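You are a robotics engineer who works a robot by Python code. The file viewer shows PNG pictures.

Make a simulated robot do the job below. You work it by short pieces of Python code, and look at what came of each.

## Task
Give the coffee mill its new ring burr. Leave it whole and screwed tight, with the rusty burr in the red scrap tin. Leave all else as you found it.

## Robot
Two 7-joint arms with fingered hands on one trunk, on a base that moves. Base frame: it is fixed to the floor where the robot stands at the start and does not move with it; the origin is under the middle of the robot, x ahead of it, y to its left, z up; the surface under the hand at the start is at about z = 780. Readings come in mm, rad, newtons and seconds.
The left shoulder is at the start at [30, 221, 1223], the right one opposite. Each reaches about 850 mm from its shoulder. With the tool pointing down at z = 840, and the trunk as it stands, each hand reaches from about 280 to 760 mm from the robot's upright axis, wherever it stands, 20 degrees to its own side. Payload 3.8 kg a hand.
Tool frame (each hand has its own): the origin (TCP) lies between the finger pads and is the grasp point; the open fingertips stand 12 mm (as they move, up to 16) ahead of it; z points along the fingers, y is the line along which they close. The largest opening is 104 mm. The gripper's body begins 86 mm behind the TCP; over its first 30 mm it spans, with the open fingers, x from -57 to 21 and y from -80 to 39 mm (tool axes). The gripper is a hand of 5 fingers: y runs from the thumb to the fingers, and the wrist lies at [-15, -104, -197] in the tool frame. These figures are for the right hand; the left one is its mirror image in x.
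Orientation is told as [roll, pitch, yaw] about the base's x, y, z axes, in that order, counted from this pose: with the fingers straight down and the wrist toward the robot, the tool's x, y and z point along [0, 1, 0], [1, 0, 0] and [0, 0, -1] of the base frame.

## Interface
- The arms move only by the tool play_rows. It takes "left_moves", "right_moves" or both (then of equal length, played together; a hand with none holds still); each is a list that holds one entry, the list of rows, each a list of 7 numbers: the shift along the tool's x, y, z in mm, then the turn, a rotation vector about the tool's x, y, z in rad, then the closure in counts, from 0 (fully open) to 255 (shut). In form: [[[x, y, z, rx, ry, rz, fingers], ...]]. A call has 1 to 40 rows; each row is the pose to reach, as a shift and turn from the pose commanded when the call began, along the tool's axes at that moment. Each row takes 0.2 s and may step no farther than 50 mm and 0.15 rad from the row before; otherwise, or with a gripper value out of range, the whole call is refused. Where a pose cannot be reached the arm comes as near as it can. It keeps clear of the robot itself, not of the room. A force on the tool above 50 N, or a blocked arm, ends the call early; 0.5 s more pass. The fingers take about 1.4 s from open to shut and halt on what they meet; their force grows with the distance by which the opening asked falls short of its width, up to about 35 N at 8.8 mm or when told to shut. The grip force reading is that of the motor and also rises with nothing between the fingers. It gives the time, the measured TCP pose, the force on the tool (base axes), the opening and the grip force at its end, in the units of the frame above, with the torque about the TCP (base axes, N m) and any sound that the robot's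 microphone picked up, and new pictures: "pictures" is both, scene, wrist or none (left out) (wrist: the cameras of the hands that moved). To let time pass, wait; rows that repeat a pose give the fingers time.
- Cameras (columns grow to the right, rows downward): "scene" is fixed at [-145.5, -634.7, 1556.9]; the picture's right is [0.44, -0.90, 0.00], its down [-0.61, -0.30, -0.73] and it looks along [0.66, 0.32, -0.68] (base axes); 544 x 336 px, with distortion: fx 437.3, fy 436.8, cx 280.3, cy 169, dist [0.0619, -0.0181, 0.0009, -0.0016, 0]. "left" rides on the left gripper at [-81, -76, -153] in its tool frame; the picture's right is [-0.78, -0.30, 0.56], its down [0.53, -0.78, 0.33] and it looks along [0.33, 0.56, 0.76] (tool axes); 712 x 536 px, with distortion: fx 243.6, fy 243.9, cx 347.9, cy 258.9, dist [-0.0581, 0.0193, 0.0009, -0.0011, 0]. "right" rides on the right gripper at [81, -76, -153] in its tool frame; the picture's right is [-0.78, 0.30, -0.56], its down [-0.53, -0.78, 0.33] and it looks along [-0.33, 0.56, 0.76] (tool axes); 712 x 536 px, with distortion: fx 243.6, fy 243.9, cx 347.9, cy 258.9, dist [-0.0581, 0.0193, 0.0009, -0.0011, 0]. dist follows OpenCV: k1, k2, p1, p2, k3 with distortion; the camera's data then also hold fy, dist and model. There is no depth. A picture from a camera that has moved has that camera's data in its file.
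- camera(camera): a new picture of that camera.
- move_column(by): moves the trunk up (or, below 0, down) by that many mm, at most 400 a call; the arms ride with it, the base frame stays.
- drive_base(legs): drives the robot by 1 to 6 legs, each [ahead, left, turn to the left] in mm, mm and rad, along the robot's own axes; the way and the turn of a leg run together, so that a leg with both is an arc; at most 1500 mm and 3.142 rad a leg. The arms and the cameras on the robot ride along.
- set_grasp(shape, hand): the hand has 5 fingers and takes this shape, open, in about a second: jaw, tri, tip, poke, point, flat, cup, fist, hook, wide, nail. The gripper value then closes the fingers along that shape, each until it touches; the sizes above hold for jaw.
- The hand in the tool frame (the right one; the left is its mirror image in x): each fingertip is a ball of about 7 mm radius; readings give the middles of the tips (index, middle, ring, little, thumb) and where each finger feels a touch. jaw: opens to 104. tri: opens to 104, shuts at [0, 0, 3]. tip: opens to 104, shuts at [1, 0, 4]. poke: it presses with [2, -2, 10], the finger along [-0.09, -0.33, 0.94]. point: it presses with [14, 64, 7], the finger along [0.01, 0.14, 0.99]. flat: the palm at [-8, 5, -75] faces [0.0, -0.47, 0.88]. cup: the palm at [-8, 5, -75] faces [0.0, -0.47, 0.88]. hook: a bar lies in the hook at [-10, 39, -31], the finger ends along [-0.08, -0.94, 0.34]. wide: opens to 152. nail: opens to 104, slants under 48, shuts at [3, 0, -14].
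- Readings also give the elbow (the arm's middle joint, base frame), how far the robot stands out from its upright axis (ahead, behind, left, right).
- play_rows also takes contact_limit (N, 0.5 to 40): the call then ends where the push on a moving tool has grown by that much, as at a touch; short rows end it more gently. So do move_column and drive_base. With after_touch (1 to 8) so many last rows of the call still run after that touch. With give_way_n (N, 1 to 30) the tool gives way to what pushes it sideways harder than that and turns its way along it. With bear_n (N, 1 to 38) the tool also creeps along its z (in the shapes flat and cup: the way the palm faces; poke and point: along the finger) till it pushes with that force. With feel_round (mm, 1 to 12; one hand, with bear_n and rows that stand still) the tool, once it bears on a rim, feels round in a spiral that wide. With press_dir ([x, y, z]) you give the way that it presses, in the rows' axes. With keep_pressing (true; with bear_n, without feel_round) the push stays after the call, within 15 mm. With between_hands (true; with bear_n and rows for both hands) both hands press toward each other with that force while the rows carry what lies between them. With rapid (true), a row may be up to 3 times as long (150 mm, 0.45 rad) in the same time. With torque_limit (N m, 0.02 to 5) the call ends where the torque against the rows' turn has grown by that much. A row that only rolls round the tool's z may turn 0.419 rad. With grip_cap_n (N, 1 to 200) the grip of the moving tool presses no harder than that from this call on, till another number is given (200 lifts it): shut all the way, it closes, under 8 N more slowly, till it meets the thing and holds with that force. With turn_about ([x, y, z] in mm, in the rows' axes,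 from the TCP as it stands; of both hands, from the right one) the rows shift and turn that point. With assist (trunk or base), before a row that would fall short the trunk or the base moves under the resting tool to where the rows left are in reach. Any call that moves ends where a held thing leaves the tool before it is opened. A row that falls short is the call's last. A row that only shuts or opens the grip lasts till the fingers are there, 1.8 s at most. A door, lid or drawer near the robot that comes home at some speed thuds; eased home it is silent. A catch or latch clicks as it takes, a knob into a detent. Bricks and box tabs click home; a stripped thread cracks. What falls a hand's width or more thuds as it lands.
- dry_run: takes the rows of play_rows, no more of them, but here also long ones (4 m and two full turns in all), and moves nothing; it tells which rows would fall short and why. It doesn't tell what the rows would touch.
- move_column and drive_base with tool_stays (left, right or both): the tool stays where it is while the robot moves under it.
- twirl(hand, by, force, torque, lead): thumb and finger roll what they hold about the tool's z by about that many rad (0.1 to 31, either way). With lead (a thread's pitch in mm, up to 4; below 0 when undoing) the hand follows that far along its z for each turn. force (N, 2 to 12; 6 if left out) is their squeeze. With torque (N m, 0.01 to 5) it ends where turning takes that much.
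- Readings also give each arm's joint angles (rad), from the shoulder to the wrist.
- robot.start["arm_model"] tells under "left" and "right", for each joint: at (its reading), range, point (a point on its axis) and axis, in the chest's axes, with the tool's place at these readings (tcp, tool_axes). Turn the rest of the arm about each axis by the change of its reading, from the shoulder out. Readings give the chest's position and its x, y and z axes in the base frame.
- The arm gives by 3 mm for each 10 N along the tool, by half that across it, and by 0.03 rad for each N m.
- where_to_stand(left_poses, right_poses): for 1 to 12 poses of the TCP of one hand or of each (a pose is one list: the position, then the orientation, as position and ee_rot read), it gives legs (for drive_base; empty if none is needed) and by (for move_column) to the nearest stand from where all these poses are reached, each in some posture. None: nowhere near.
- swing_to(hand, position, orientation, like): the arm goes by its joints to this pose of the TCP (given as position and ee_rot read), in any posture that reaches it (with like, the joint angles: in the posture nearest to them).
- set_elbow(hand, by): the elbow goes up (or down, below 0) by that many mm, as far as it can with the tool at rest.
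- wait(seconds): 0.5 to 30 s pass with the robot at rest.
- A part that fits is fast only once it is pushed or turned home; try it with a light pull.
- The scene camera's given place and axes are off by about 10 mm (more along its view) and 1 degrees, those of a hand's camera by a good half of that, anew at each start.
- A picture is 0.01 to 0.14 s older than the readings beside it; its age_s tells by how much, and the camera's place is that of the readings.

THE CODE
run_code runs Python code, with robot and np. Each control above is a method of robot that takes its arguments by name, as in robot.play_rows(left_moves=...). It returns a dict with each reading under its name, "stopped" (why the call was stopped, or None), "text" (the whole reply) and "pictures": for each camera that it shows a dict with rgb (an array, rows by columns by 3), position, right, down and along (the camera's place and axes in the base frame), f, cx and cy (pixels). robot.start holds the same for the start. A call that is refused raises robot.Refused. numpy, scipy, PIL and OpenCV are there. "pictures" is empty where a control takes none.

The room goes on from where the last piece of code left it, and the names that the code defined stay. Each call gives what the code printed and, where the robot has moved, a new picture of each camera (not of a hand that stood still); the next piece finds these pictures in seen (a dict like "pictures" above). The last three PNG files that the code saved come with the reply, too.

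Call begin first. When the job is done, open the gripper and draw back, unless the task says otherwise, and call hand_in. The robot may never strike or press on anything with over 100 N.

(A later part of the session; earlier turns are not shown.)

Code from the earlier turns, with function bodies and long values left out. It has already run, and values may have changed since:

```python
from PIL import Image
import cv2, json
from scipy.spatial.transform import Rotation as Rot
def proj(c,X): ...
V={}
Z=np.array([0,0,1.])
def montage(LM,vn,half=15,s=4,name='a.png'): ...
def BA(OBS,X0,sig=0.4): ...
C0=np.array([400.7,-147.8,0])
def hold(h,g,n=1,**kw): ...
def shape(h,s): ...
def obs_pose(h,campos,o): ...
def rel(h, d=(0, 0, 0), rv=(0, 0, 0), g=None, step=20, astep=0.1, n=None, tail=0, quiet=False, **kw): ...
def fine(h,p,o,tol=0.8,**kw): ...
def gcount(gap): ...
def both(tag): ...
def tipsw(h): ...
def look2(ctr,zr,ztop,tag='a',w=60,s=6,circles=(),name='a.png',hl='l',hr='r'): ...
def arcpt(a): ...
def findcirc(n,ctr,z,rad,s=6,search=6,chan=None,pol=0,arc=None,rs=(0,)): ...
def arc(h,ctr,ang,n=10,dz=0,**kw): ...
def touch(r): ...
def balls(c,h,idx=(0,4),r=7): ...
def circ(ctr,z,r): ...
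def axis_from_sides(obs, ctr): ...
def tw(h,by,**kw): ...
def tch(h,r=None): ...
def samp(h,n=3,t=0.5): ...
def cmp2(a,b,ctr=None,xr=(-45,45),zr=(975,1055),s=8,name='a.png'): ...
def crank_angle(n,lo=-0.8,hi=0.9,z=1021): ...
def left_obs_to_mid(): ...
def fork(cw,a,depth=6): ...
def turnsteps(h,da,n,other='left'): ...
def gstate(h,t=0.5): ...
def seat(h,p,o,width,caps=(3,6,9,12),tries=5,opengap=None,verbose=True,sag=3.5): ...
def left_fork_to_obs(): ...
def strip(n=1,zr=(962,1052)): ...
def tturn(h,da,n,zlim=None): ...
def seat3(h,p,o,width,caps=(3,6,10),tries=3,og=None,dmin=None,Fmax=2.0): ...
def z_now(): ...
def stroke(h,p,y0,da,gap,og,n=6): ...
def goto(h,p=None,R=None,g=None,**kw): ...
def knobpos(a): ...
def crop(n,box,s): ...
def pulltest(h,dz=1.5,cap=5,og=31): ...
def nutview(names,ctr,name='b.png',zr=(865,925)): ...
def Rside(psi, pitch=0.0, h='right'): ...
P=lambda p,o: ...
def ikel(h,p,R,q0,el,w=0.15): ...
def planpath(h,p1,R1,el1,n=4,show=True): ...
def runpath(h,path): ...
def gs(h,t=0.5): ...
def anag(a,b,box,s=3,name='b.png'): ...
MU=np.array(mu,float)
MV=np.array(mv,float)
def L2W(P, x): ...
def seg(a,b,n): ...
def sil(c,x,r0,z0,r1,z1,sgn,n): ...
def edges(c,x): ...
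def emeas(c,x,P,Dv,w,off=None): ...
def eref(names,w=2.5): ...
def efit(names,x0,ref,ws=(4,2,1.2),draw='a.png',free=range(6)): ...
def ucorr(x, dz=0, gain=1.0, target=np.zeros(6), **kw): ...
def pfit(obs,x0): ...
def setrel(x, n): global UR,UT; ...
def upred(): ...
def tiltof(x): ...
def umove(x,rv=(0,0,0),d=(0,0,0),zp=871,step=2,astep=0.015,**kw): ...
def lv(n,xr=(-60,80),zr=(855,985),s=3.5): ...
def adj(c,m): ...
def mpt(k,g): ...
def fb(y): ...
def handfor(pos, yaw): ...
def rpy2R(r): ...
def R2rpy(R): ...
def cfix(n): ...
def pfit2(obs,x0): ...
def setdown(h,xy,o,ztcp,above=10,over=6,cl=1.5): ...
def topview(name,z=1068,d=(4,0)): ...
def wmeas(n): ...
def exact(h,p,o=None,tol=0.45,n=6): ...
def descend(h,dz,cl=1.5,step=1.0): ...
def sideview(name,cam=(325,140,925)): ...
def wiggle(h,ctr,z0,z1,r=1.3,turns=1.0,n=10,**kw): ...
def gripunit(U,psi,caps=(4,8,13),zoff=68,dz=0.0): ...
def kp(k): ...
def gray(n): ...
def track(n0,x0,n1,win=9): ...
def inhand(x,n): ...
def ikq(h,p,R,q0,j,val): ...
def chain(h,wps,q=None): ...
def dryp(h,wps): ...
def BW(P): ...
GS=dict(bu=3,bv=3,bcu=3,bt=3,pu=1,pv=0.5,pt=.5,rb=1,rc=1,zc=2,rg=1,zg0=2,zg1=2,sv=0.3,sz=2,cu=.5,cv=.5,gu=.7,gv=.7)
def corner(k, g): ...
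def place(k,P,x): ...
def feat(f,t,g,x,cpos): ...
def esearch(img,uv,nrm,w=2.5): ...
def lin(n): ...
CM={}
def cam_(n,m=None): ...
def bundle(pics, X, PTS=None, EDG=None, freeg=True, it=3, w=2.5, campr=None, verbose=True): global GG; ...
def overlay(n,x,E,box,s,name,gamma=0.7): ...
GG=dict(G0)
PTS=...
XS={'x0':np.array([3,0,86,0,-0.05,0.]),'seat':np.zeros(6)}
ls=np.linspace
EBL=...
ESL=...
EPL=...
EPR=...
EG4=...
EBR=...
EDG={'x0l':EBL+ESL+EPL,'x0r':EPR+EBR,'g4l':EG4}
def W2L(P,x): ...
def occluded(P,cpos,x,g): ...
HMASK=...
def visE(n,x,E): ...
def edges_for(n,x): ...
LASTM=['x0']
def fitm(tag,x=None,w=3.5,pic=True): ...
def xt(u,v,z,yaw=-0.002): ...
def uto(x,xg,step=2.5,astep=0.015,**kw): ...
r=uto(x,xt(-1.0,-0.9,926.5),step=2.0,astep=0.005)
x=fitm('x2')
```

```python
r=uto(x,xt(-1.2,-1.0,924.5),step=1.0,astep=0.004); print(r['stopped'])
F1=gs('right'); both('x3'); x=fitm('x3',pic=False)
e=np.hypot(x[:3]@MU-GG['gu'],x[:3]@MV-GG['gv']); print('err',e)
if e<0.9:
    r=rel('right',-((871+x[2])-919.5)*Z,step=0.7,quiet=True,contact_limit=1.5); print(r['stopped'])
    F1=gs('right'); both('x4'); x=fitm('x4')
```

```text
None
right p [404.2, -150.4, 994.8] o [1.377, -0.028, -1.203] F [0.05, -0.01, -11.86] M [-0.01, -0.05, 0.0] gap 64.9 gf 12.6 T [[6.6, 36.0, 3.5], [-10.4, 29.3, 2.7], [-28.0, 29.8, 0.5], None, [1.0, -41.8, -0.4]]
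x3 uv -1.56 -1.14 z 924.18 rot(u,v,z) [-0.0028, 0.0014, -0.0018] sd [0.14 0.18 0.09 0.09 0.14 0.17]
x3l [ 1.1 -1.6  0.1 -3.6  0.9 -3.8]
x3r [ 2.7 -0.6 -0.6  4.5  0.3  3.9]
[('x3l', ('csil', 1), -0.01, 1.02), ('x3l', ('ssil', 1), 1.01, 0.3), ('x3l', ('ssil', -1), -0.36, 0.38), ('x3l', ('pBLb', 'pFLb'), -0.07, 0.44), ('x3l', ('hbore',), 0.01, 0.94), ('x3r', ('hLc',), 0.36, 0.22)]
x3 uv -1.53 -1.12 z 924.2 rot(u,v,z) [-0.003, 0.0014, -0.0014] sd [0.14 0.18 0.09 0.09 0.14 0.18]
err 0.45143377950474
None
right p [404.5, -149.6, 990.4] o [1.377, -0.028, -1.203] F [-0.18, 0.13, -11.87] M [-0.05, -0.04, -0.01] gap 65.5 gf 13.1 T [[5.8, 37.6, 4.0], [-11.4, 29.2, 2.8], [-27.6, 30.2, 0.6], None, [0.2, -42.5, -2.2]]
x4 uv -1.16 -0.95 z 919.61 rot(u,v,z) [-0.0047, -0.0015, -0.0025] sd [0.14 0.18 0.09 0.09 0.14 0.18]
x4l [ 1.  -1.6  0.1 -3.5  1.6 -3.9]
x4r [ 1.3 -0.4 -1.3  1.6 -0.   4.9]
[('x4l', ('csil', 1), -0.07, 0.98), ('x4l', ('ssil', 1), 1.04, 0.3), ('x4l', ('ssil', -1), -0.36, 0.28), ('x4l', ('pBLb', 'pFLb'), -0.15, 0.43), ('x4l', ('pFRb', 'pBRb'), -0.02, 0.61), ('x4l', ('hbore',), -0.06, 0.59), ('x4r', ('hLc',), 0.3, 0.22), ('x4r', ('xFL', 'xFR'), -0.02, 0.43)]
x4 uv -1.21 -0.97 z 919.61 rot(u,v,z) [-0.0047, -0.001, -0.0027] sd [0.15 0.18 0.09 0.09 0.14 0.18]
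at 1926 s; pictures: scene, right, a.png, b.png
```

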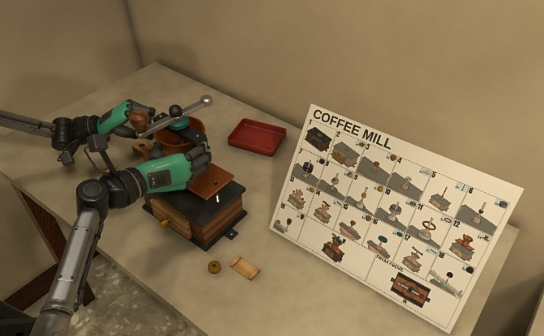

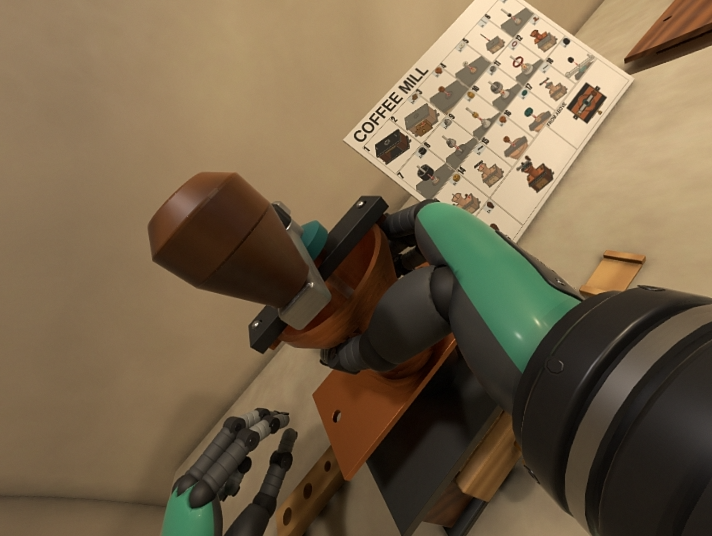

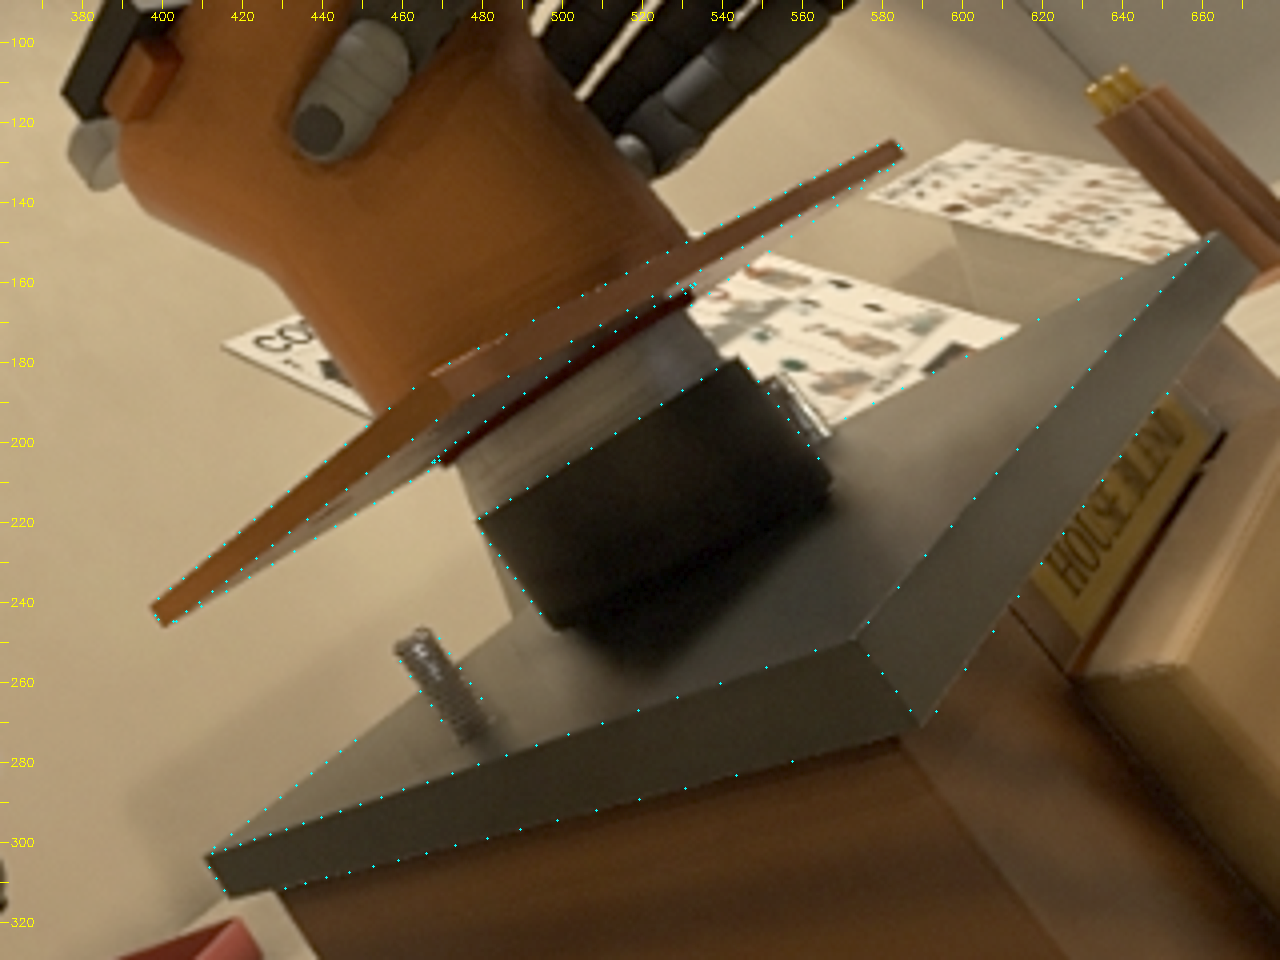

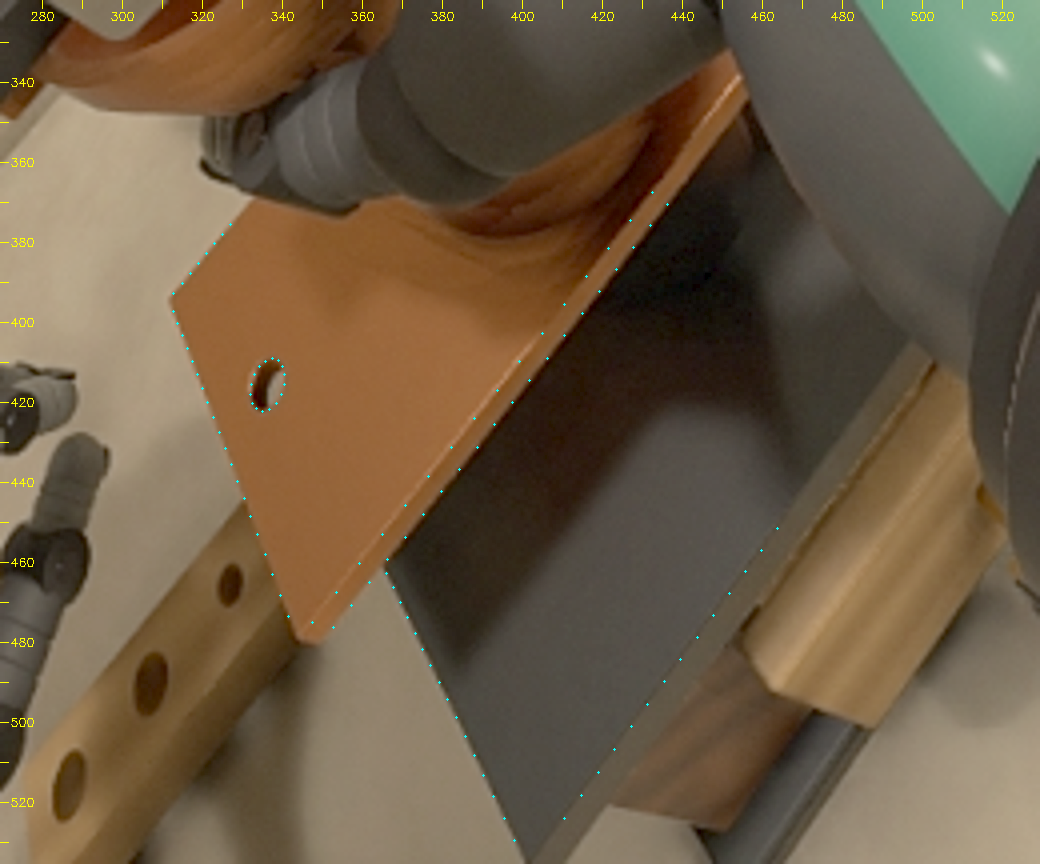

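```python
def showx(x): print('uv',round(x[:3]@MU,2),round(x[:3]@MV,2),'z',round(871+x[2],2),'rot',np.round([x[3:]@MU,x[3:]@MV,x[5]],4).tolist())
r=uto(x,xt(-0.7,-0.4,905.5),step=1.5,astep=0.004,contact_limit=2); print(r['stopped'])
F1=gs('right'); both('x5'); x=fitm('x5',pic=True)
e=np.hypot(x[:3]@MU-GG['cu'],x[:3]@MV-GG['cv']); print('err',e)
if e<0.75 and not r['stopped']:
    r=rel('right',-((871+x[2])-898)*Z,step=0.8,quiet=True,contact_limit=1.5); print(r['stopped'])
    F1=gs('right'); both('x6'); x=fitm('x6')
```

```text
None
right p [403.4, -149.7, 975.9] o [1.373, -0.021, -1.201] F [-0.19, 0.0, -11.05] M [-0.02, -0.05, 0.0] gap 64.4 gf 12.9 T [[6.9, 36.7, 3.8], [-11.0, 30.4, 2.3], [-27.8, 29.9, -0.4], None, [0.5, -41.9, -1.0]]
x5 uv -1.55 0.12 z 905.31 rot(u,v,z) [0.0086, 0.0018, -0.0026] sd [0.16 0.16 0.11 0.12 0.19 0.18]
x5l [ 1.2 -1.5  0.1 -3.   0.5 -3.5]
x5r [ 1.3 -0.5 -1.4  2.5  2.   5.2]
[('x5l', ('csil', 1), 0.03, 0.95), ('x5l', ('ssil', 1), 0.14, 0.65), ('x5l', ('ssil', -1), -0.37, 0.29), ('x5l', ('pBLb', 'pFLb'), -0.41, 0.44), ('x5r', ('hLc',), 0.32, 0.45), ('x5r', ('xFL', 'xFR'), -0.12, 0.45)]
x5 uv -1.6 0.11 z 905.26 rot(u,v,z) [0.0094, 0.0035, -0.0018] sd [0.15 0.16 0.11 0.12 0.18 0.18]
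err 1.161844935804471
at 1929 s; pictures: scene, right, a.png, b.png
```

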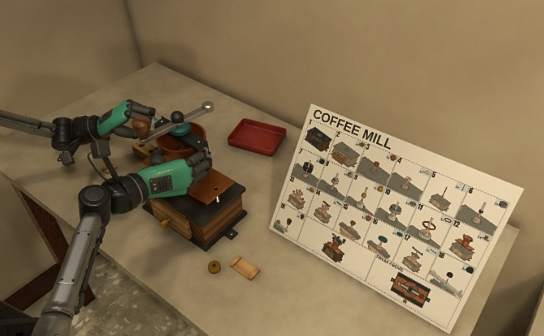

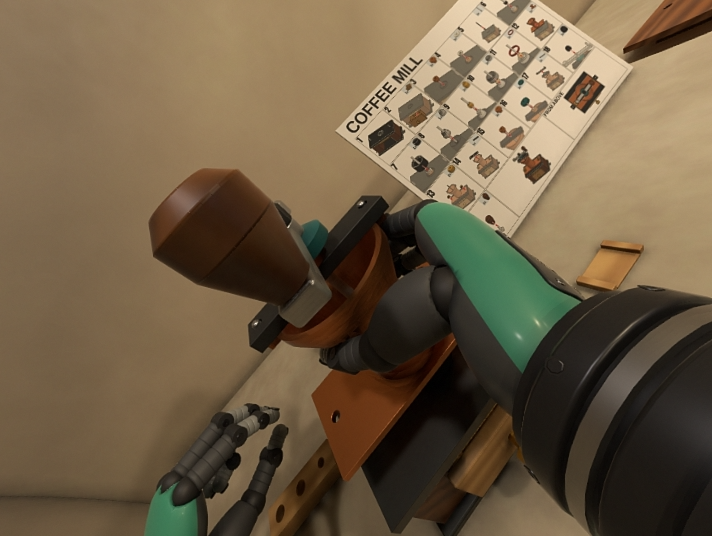

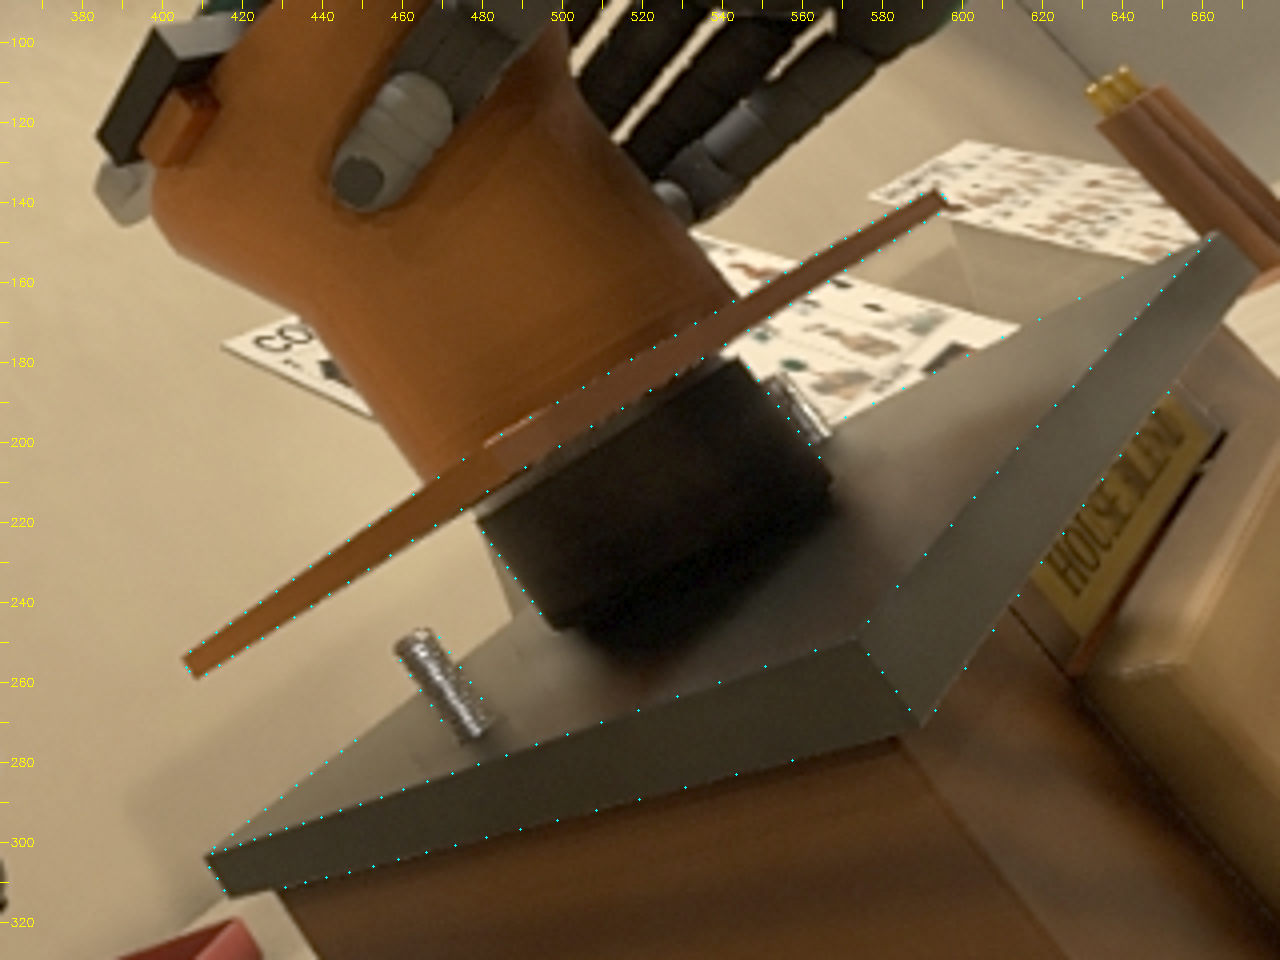

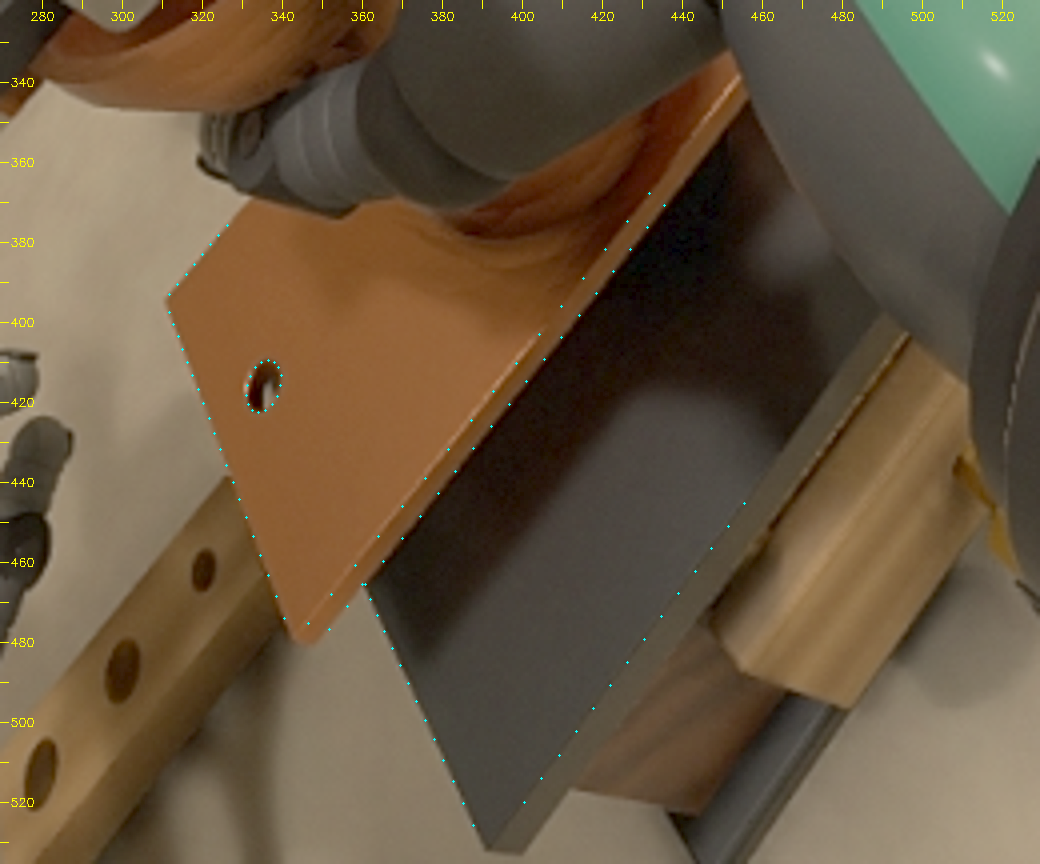

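```python
F1=gs('right',0.6)
print(list(V.keys()))
im=Image.fromarray(np.asarray(V['x5r']['rgb']).astype(np.uint8)).crop((330,0,640,240)).resize((1550,1200),Image.LANCZOS).rotate(-52,Image.BICUBIC,expand=True); im.resize((im.width*2//3,im.height*2//3)).save('a.png')
import os; print([f for f in os.listdir('.') if f.endswith('.png')])
```

```text
right p [403.4, -149.7, 975.9] o [1.373, -0.021, -1.201] F [-0.13, -0.12, -11.55] M [-0.04, -0.07, 0.0] gap 64.4 gf 13.0 T [[6.5, 37.3, 3.7], [-11.4, 29.8, 2.7], [-27.7, 30.0, -0.6], None, [1.3, -42.4, -1.0]]
['r1', 'r2', 's1', 's2', 's3', 's4', 's5', 'c0', 'c1', 'c2', 'c3', 'c4', 'c5', 'c6', 'm1', 'm2', 'm3', 'm4', 'm5', 'l1', 'l2', 'l3', 'l4', 'l5', 'l6', 'r0', 'l0', 'sh_tip', 'sc_tip', 'sh_tri', 'sc_tri', 'sh_nail', 'sc_nail', 'sh_jaw', 'sc_jaw', 'o1', 'ar', 'al', 'pre', 'prer', 't1', 't2', 'b0r', 'b0l', 'b1r', 'b1l', 'b2r', 'b2l', 't3', 's0r', 's0l', 's0s', 'k1r', 'k1l', 'n0r', 'n0l', 'n1', 'n2', 'n3', 'n4', 'n5', 'n6', 'n7r', 'n7l', 'n8', 'n9', 'n10', 'n11', 'n12', 'n13', 'n14', 'n15', 'k2', 'k3r', 'k3l', 'q0', 'q1', 'q2', 'q3', 'q4', 'q5', 'q6', 'q7', 'q8', 'q9', 'w0', 'w1', 'w2', 'w3', 'g0', 'g1r', 'g1l', 'g2r', 'g2l', 'g3r', 'g3l', 'g4r', 'g4l', 'g5r', 'g5l', 'g6r', 'g6l', 'g7r', 'g7l', 'g8r', 'g8l', 'h0r', 'h0l', 'h0s', 'h1r', 'h1l', 'h2r', 'h2l', 'h3r', 'h3l', 't', 'h4r', 'h4l', 'h6r', 'h6l', 'h7r', 'h7l', 'h7s', 'h8', 'h9', 'h10', 'h11', 'c_side', 'c_top1', 'c_top2', 'c_top3', 'c_side2', 'c7', 'c8', 'c_top4', 'w_a', 'w_b', 'c_top5', 'd0', 'd1', 'd2', 'd3', 'd4', 'd5', 'd6', 'd7', 'd8', 'd9', 'e0', 'e1', 'e2', 'e3', 'e4', 'e5', 'e6', 'e7', 'e8', 'f0', 'f1', 'f2', 'f3', 'f4', 'f5', 'f6', 'f7', 'f8', 'f9', 'f10', 'f11', 'f12', 'f13', 'u0', 'u1', 'u2', 'u3', 'u4_0', 'u4_1', 'u4_2', 'u5', 'u6', 'u7', 'u8', 'v0l', 'v0r', 'v1r',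 'v2r', 'v3r', 'x0r', 'x0l', 'x1r', 'x1l', 'x2r', 'x2l', 'x3r', 'x3l', 'x4r', 'x4l', 'x5r', 'x5l']
['a.png', 'c.png', 'b.png']
at 1929 s; pictures: scene, a.png
```

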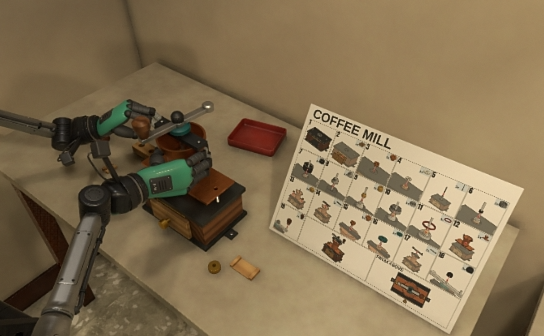

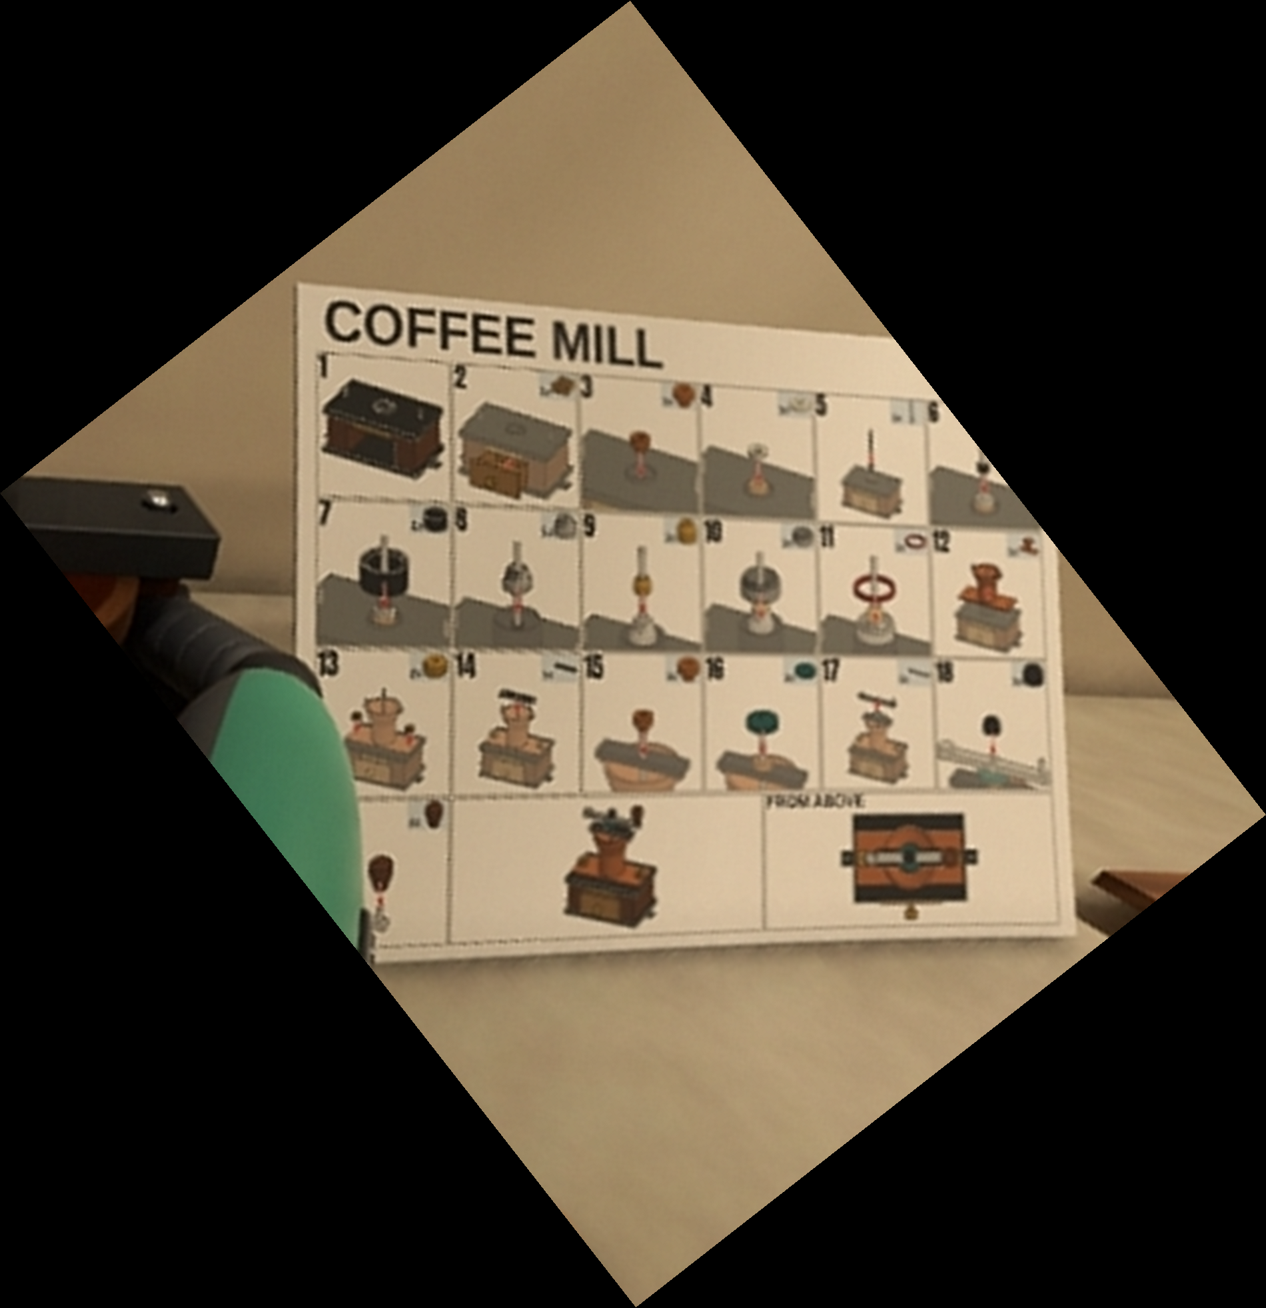

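```python
r=uto(x,xt(-0.5,-0.3,904.5),step=0.5,astep=0.003,contact_limit=2); print(r['stopped'])
F1=gs('right'); both('x6'); x=fitm('x6',pic=False)
e=np.hypot(x[:3]@MU-GG['cu'],x[:3]@MV-GG['cv']); print('err',e)
if e<0.8 and not r['stopped']:
    r=rel('right',-((871+x[2])-899.5)*Z,step=0.7,quiet=True,contact_limit=1.5); print(r['stopped'])
    F1=gs('right'); both('x7'); x=fitm('x7')
```

```text
None
right p [405.3, -149.6, 975.4] o [1.377, -0.03, -1.201] F [-0.06, 0.05, -11.46] M [0.0, -0.05, 0.01] gap 64.9 gf 12.6 T [[6.6, 37.3, 4.8], [-10.5, 30.5, 2.2], [-28.3, 29.6, 0.1], None, [0.3, -42.0, -0.7]]
x6 uv 0.02 -0.42 z 904.61 rot(u,v,z) [-0.0027, -0.0043, -0.0028] sd [0.15 0.16 0.11 0.12 0.18 0.18]
x6l [ 1.1 -1.6  0.2 -3.3  1.3 -4. ]
x6r [ 1.  -0.7 -1.8  2.6  2.4  7.1]
[('x6l', ('csil', 1), -0.04, 0.95), ('x6l', ('ssil', 1), 0.94, 0.32), ('x6l', ('ssil', -1), -0.45, 0.22), ('x6r', ('hLc',), 0.34, 0.25), ('x6r', ('xFL', 'xFR'), -0.07, 0.46)]
x6 uv 0.01 -0.42 z 904.6 rot(u,v,z) [-0.0026, -0.004, -0.0027] sd [0.15 0.16 0.11 0.12 0.18 0.18]
err 0.5348736213621422
None
right p [404.8, -150.4, 969.6] o [1.377, -0.03, -1.201] F [-0.16, 0.14, -11.79] M [-0.05, -0.05, 0.01] gap 64.9 gf 13.3 T [[7.1, 37.1, 3.9], [-10.7, 30.2, 3.1], [-27.6, 30.0, 0.0], None, [-0.2, -41.1, -1.3]]
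x7 uv 0.16 -0.31 z 899.63 rot(u,v,z) [-0.0039, -0.0071, -0.0022] sd [0.16 0.16 0.11 0.12 0.19 0.19]
x7l [ 1.3 -1.6  0.1 -3.2  0.5 -3.6]
x7r [ 1.2 -0.8 -2.   2.1  1.5  5.1]
[('x7l', ('csil', 1), 0.02, 0.81), ('x7l', ('ssil', 1), 0.92, 0.41), ('x7l', ('ssil', -1), -0.44, 0.16), ('x7l', ('pBL', 'pBLb'), 0.25, 0.03), ('x7r', ('hLc',), 0.39, 0.14), ('x7r', ('xFL', 'xFR'), -0.11, 0.44)]
x7 uv 0.15 -0.31 z 899.58 rot(u,v,z) [-0.0033, -0.0057, -0.0017] sd [0.16 0.15 0.11 0.12 0.19 0.19]
at 1933 s; pictures: scene, right, a.png, b.png
```

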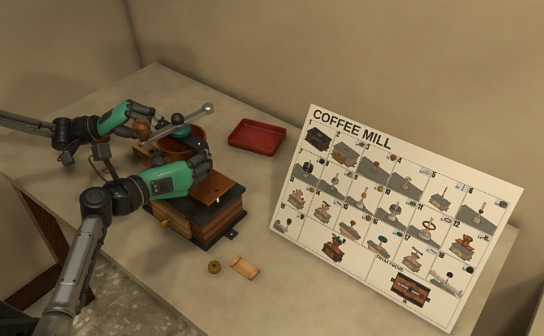

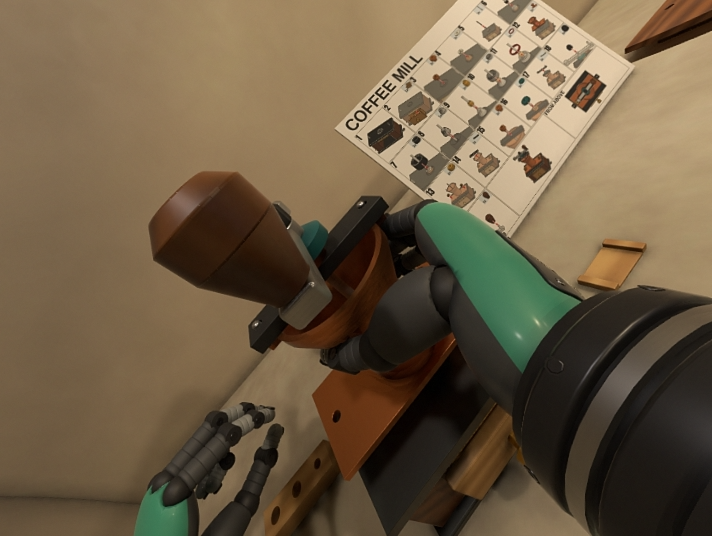

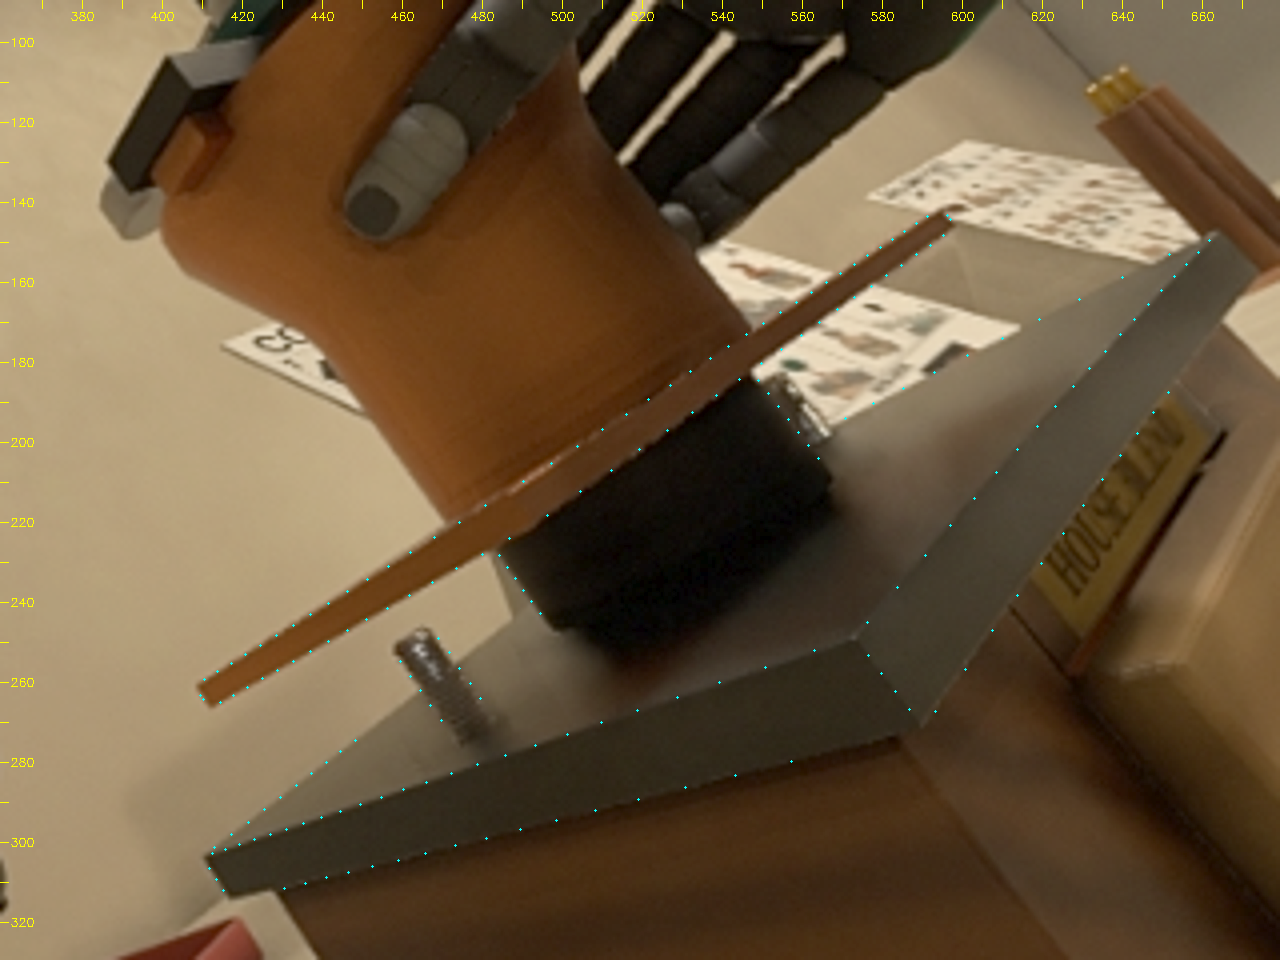

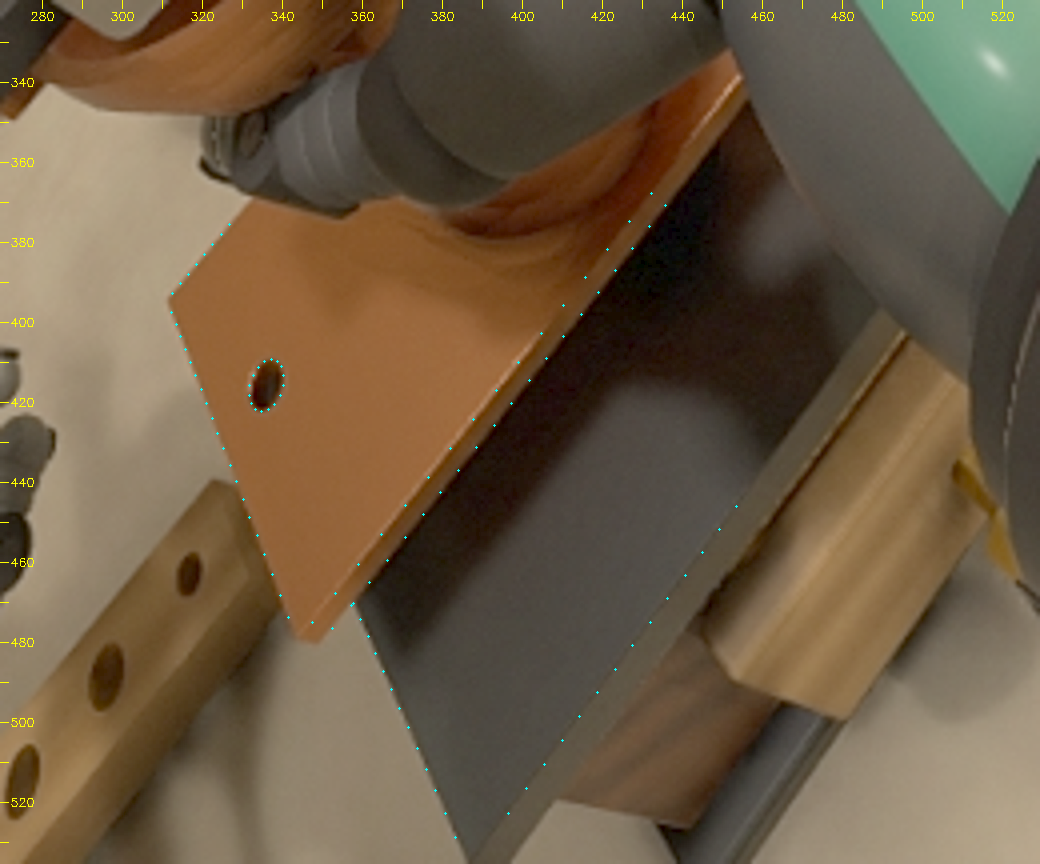

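```python
r=uto(x,xt(-0.3,-0.2,895.3),step=0.7,astep=0.003,contact_limit=1.5); print(r['stopped'])
F1=gs('right'); both('x8'); x=fitm('x8',pic=False)
e=np.hypot(x[:3]@MU+0.3,x[:3]@MV+0.2); print('err',e)
if e<0.7 and not r['stopped']:
    r=rel('right',-((871+x[2])-889)*Z,step=0.6,quiet=True,contact_limit=1.3); print(r['stopped'])
    F1=gs('right'); both('x9'); x=fitm('x9')
```

```text
None
right p [404.8, -148.8, 965.6] o [1.377, -0.03, -1.201] F [-0.18, -0.09, -11.44] M [-0.03, -0.04, -0.04] gap 64.9 gf 12.5 T [[7.1, 38.0, 4.5], [-11.3, 29.9, 2.7], [-28.5, 30.0, -0.2], None, [-0.2, -41.4, -0.5]]
x8 uv 0.24 -0.08 z 895.08 rot(u,v,z) [-0.0038, -0.0075, -0.0039] sd [0.15 0.15 0.11 0.12 0.18 0.18]
x8l [ 0.9 -1.6  0.1 -3.4  2.1 -4.2]
x8r [ 1.2 -1.  -1.6  4.6  2.1  7. ]
[('x8l', ('csil', 1), 0.38, 0.33), ('x8l', ('ssil', 1), 0.89, 0.3), ('x8l', ('ssil', -1), -0.38, 0.08), ('x8l', ('pFL', 'pFR'), -0.12, 0.5), ('x8r', ('hLc',), 0.36, 0.17), ('x8r', ('xFL', 'xFR'), -0.08, 0.42)]
x8 uv 0.23 -0.08 z 895.08 rot(u,v,z) [-0.0038, -0.0072, -0.0039] sd [0.15 0.15 0.11 0.12 0.18 0.18]
err 0.547477938018573
None
right p [403.8, -149.5, 959.7] o [1.377, -0.03, -1.201] F [-0.3, -0.15, -11.94] M [-0.03, -0.07, -0.01] gap 64.6 gf 12.7 T [[5.9, 36.9, 3.7], [-12.0, 29.4, 3.9], [-27.9, 29.5, 0.3], None, [0.3, -41.6, -0.8]]
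x9 uv -0.73 0.03 z 888.73 rot(u,v,z) [0.0061, -0.0047, -0.0043] sd [0.15 0.15 0.09 0.1  0.15 0.17]
x9l [ 0.8 -1.6  0.  -3.7  1.4 -3.8]
x9r [ 1.3 -1.  -2.6  3.7  2.   7.2]
[('x9l', ('ssil', 1), -0.24, 0.82), ('x9l', ('pBL', 'pBR'), -0.04, 0.48), ('x9l', ('pFR', 'pBR'), -0.06, 0.55), ('x9r', ('hLc',), 0.32, 0.15), ('x9r', ('xFL', 'xFR'), -0.14, 0.47)]
x9 uv -0.73 0.03 z 888.74 rot(u,v,z) [0.0061, -0.0048, -0.0043] sd [0.15 0.15 0.09 0.1  0.15 0.17]
at 1939 s; pictures: scene, right, a.png, b.png
```

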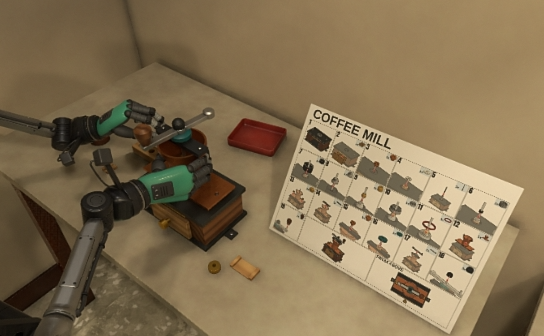

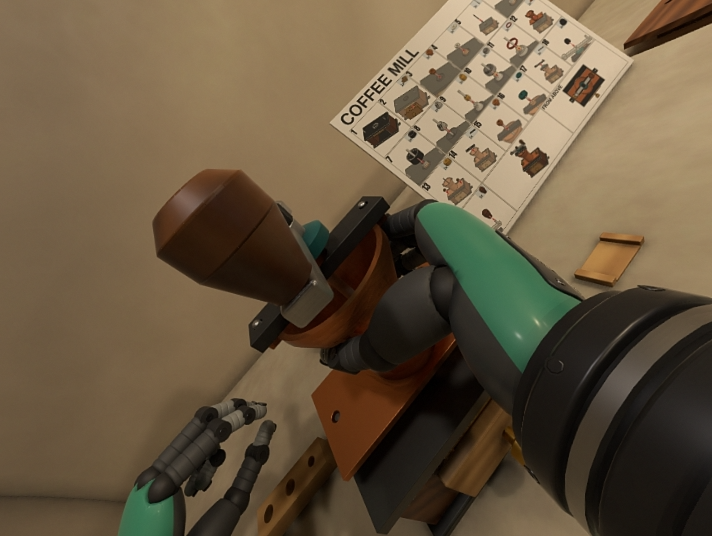

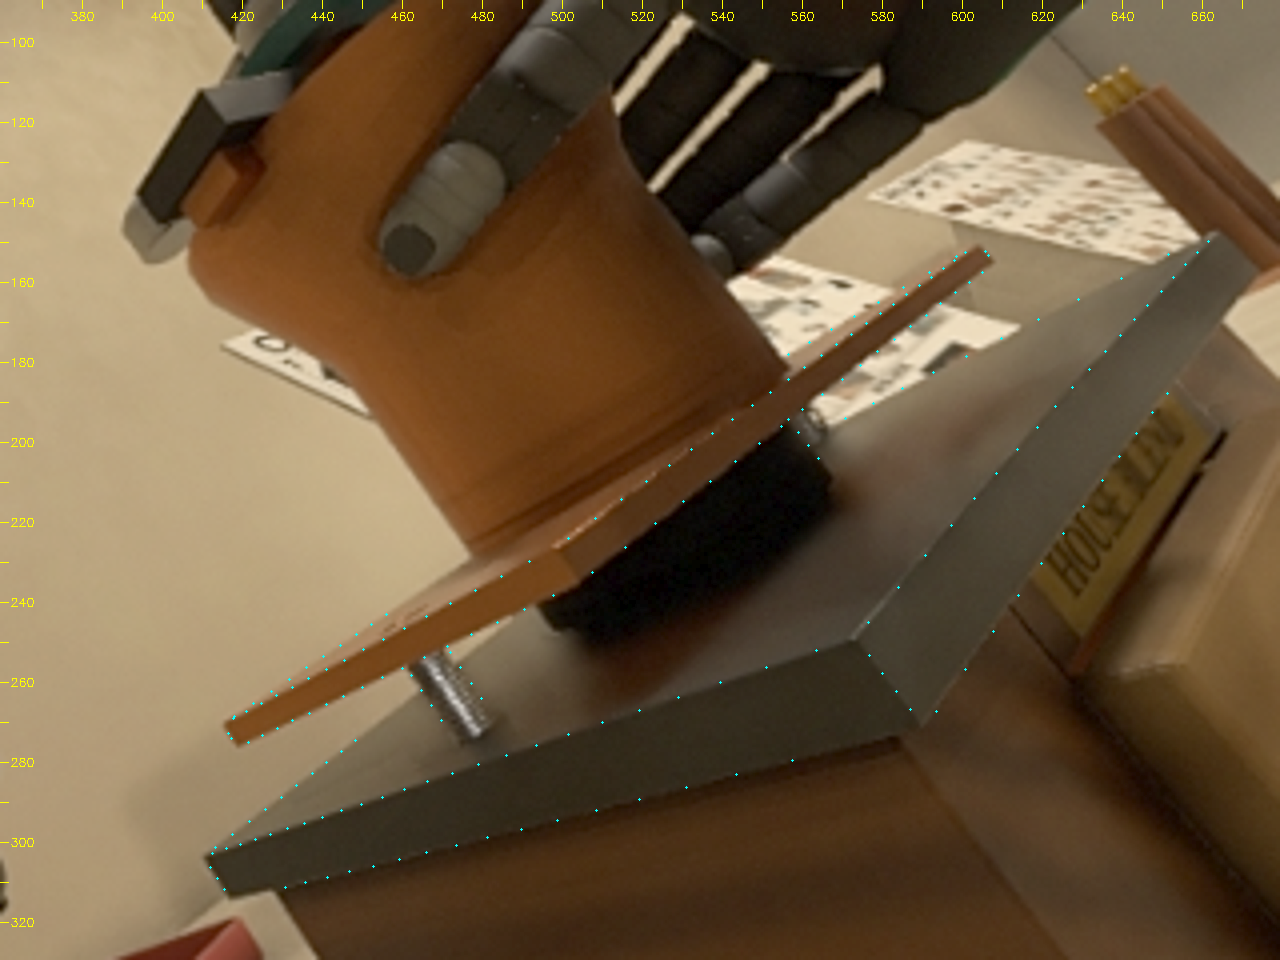

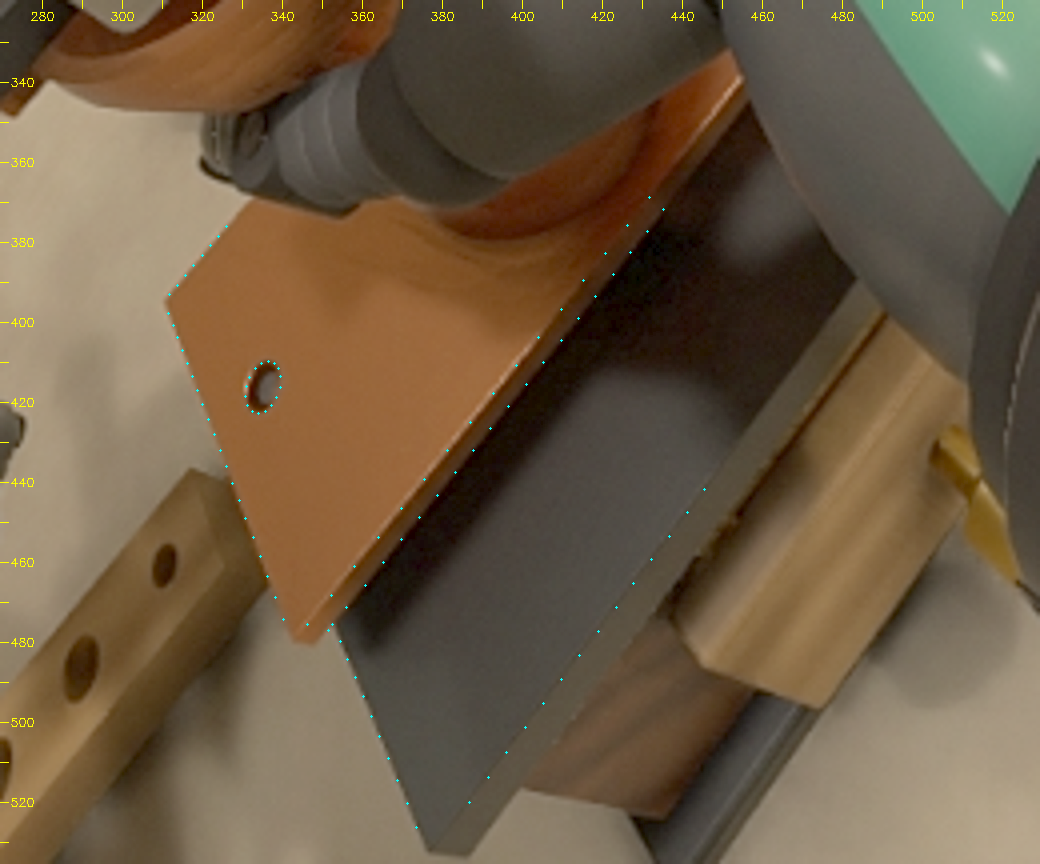

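```python
r=uto(x,xt(-0.3,-0.2,881),step=0.8,astep=0.003,contact_limit=1.5); print(r['stopped'])
F1=gs('right'); both('y0'); x=fitm('y0',pic=bool(r['stopped']))
if not r['stopped'] and F1[2]<-11:
    r=uto(x,xt(-0.3,-0.2,874),step=0.8,astep=0.003,contact_limit=1.5); print(r['stopped'])
    F1=gs('right'); both('y1'); x=fitm('y1')
```

```text
None
right p [405.3, -149.6, 952.8] o [1.367, -0.029, -1.2] F [-0.41, 1.22, -11.42] M [0.04, -0.07, -0.02] gap 65.1 gf 12.9 T [[6.4, 36.7, 4.4], [-11.6, 29.7, 4.1], [-28.1, 29.6, 0.1], None, [-0.3, -42.0, -2.5]]
y0 uv 0.6 -1.03 z 880.82 rot(u,v,z) [-0.0063, -0.0048, -0.0029] sd [0.16 0.16 0.1  0.1  0.16 0.18]
y0l [ 0.8 -1.7  0.  -3.6  2.  -3.7]
y0r [ 1.5  0.1 -1.5  1.7  4.1  8.7]
[('y0l', ('ssil', 1), 1.21, 0.48), ('y0l', ('ssil', -1), -0.4, 0.06), ('y0l', ('pFL', 'pFR'), -0.24, 0.41), ('y0l', ('pBL', 'pBR'), -0.05, 0.44), ('y0l', ('pFR', 'pBR'), 0.0, 0.77), ('y0r', ('hLc',), 0.05, 0.48), ('y0r', ('xFL', 'xFR'), -0.21, 0.43), ('y0r', ('ssil', 1), -0.25, 0.03)]
y0 uv 0.55 -0.9 z 880.81 rot(u,v,z) [-0.006, -0.0044, -0.0019] sd [0.16 0.13 0.1  0.1  0.16 0.17]
None
right p [405.4, -148.5, 944.7] o [1.366, -0.024, -1.194] F [0.21, -0.2, -11.97] M [-0.03, -0.07, 0.0] gap 64.5 gf 13.6 T [[6.0, 36.4, 3.6], [-11.3, 30.1, 4.4], [-27.8, 29.9, -0.2], None, [0.3, -42.3, -1.0]]
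y1 uv -0.19 -0.43 z 874.66 rot(u,v,z) [0.0032, 0.0036, 0.0012] sd [0.18 0.13 0.11 0.12 0.17 0.2 ]
y1l [ 0.5 -1.5  0.2 -2.9  4.  -5.2]
y1r [-0.3 -1.4 -3.1  4.9 14.7  6.7]
[('y1l', ('xBL', 'xFL'), 0.05, 0.54), ('y1l', ('xFLb', 'xFRb'), -0.06, 0.41), ('y1l', ('ssil', 1), 0.54, 0.16), ('y1l', ('ssil', -1), -0.45, 0.13), ('y1l', ('pBL', 'pBLb'), -0.33, 0.02), ('y1l', ('pBL', 'pBR'), 0.06, 0.43), ('y1l', ('pFR', 'pBR'), 0.05, 0.81), ('y1r', ('pFL', 'pFR'), -0.29, 0.09), ('y1r', ('pFLb', 'pFRb'), 0.25, 0.14), ('y1r', ('hLc',), 0.18, 0.5), ('y1r', ('xBL', 'xFL'), -0.4, 0.63), ('y1r', ('ssil', 1), 0.15, 1.42), ('y1r', ('ssil', -1), -0.46, 0.99), ('y1r', ('xBL', 'xFL'), -0.07, 0.65)]
y1 uv -0.21 -0.39 z 874.65 rot(u,v,z) [0.0038, 0.0047, 0.0011] sd [0.18 0.13 0.11 0.11 0.17 0.19]
at 1944 s; pictures: scene, right, a.png, b.png
```

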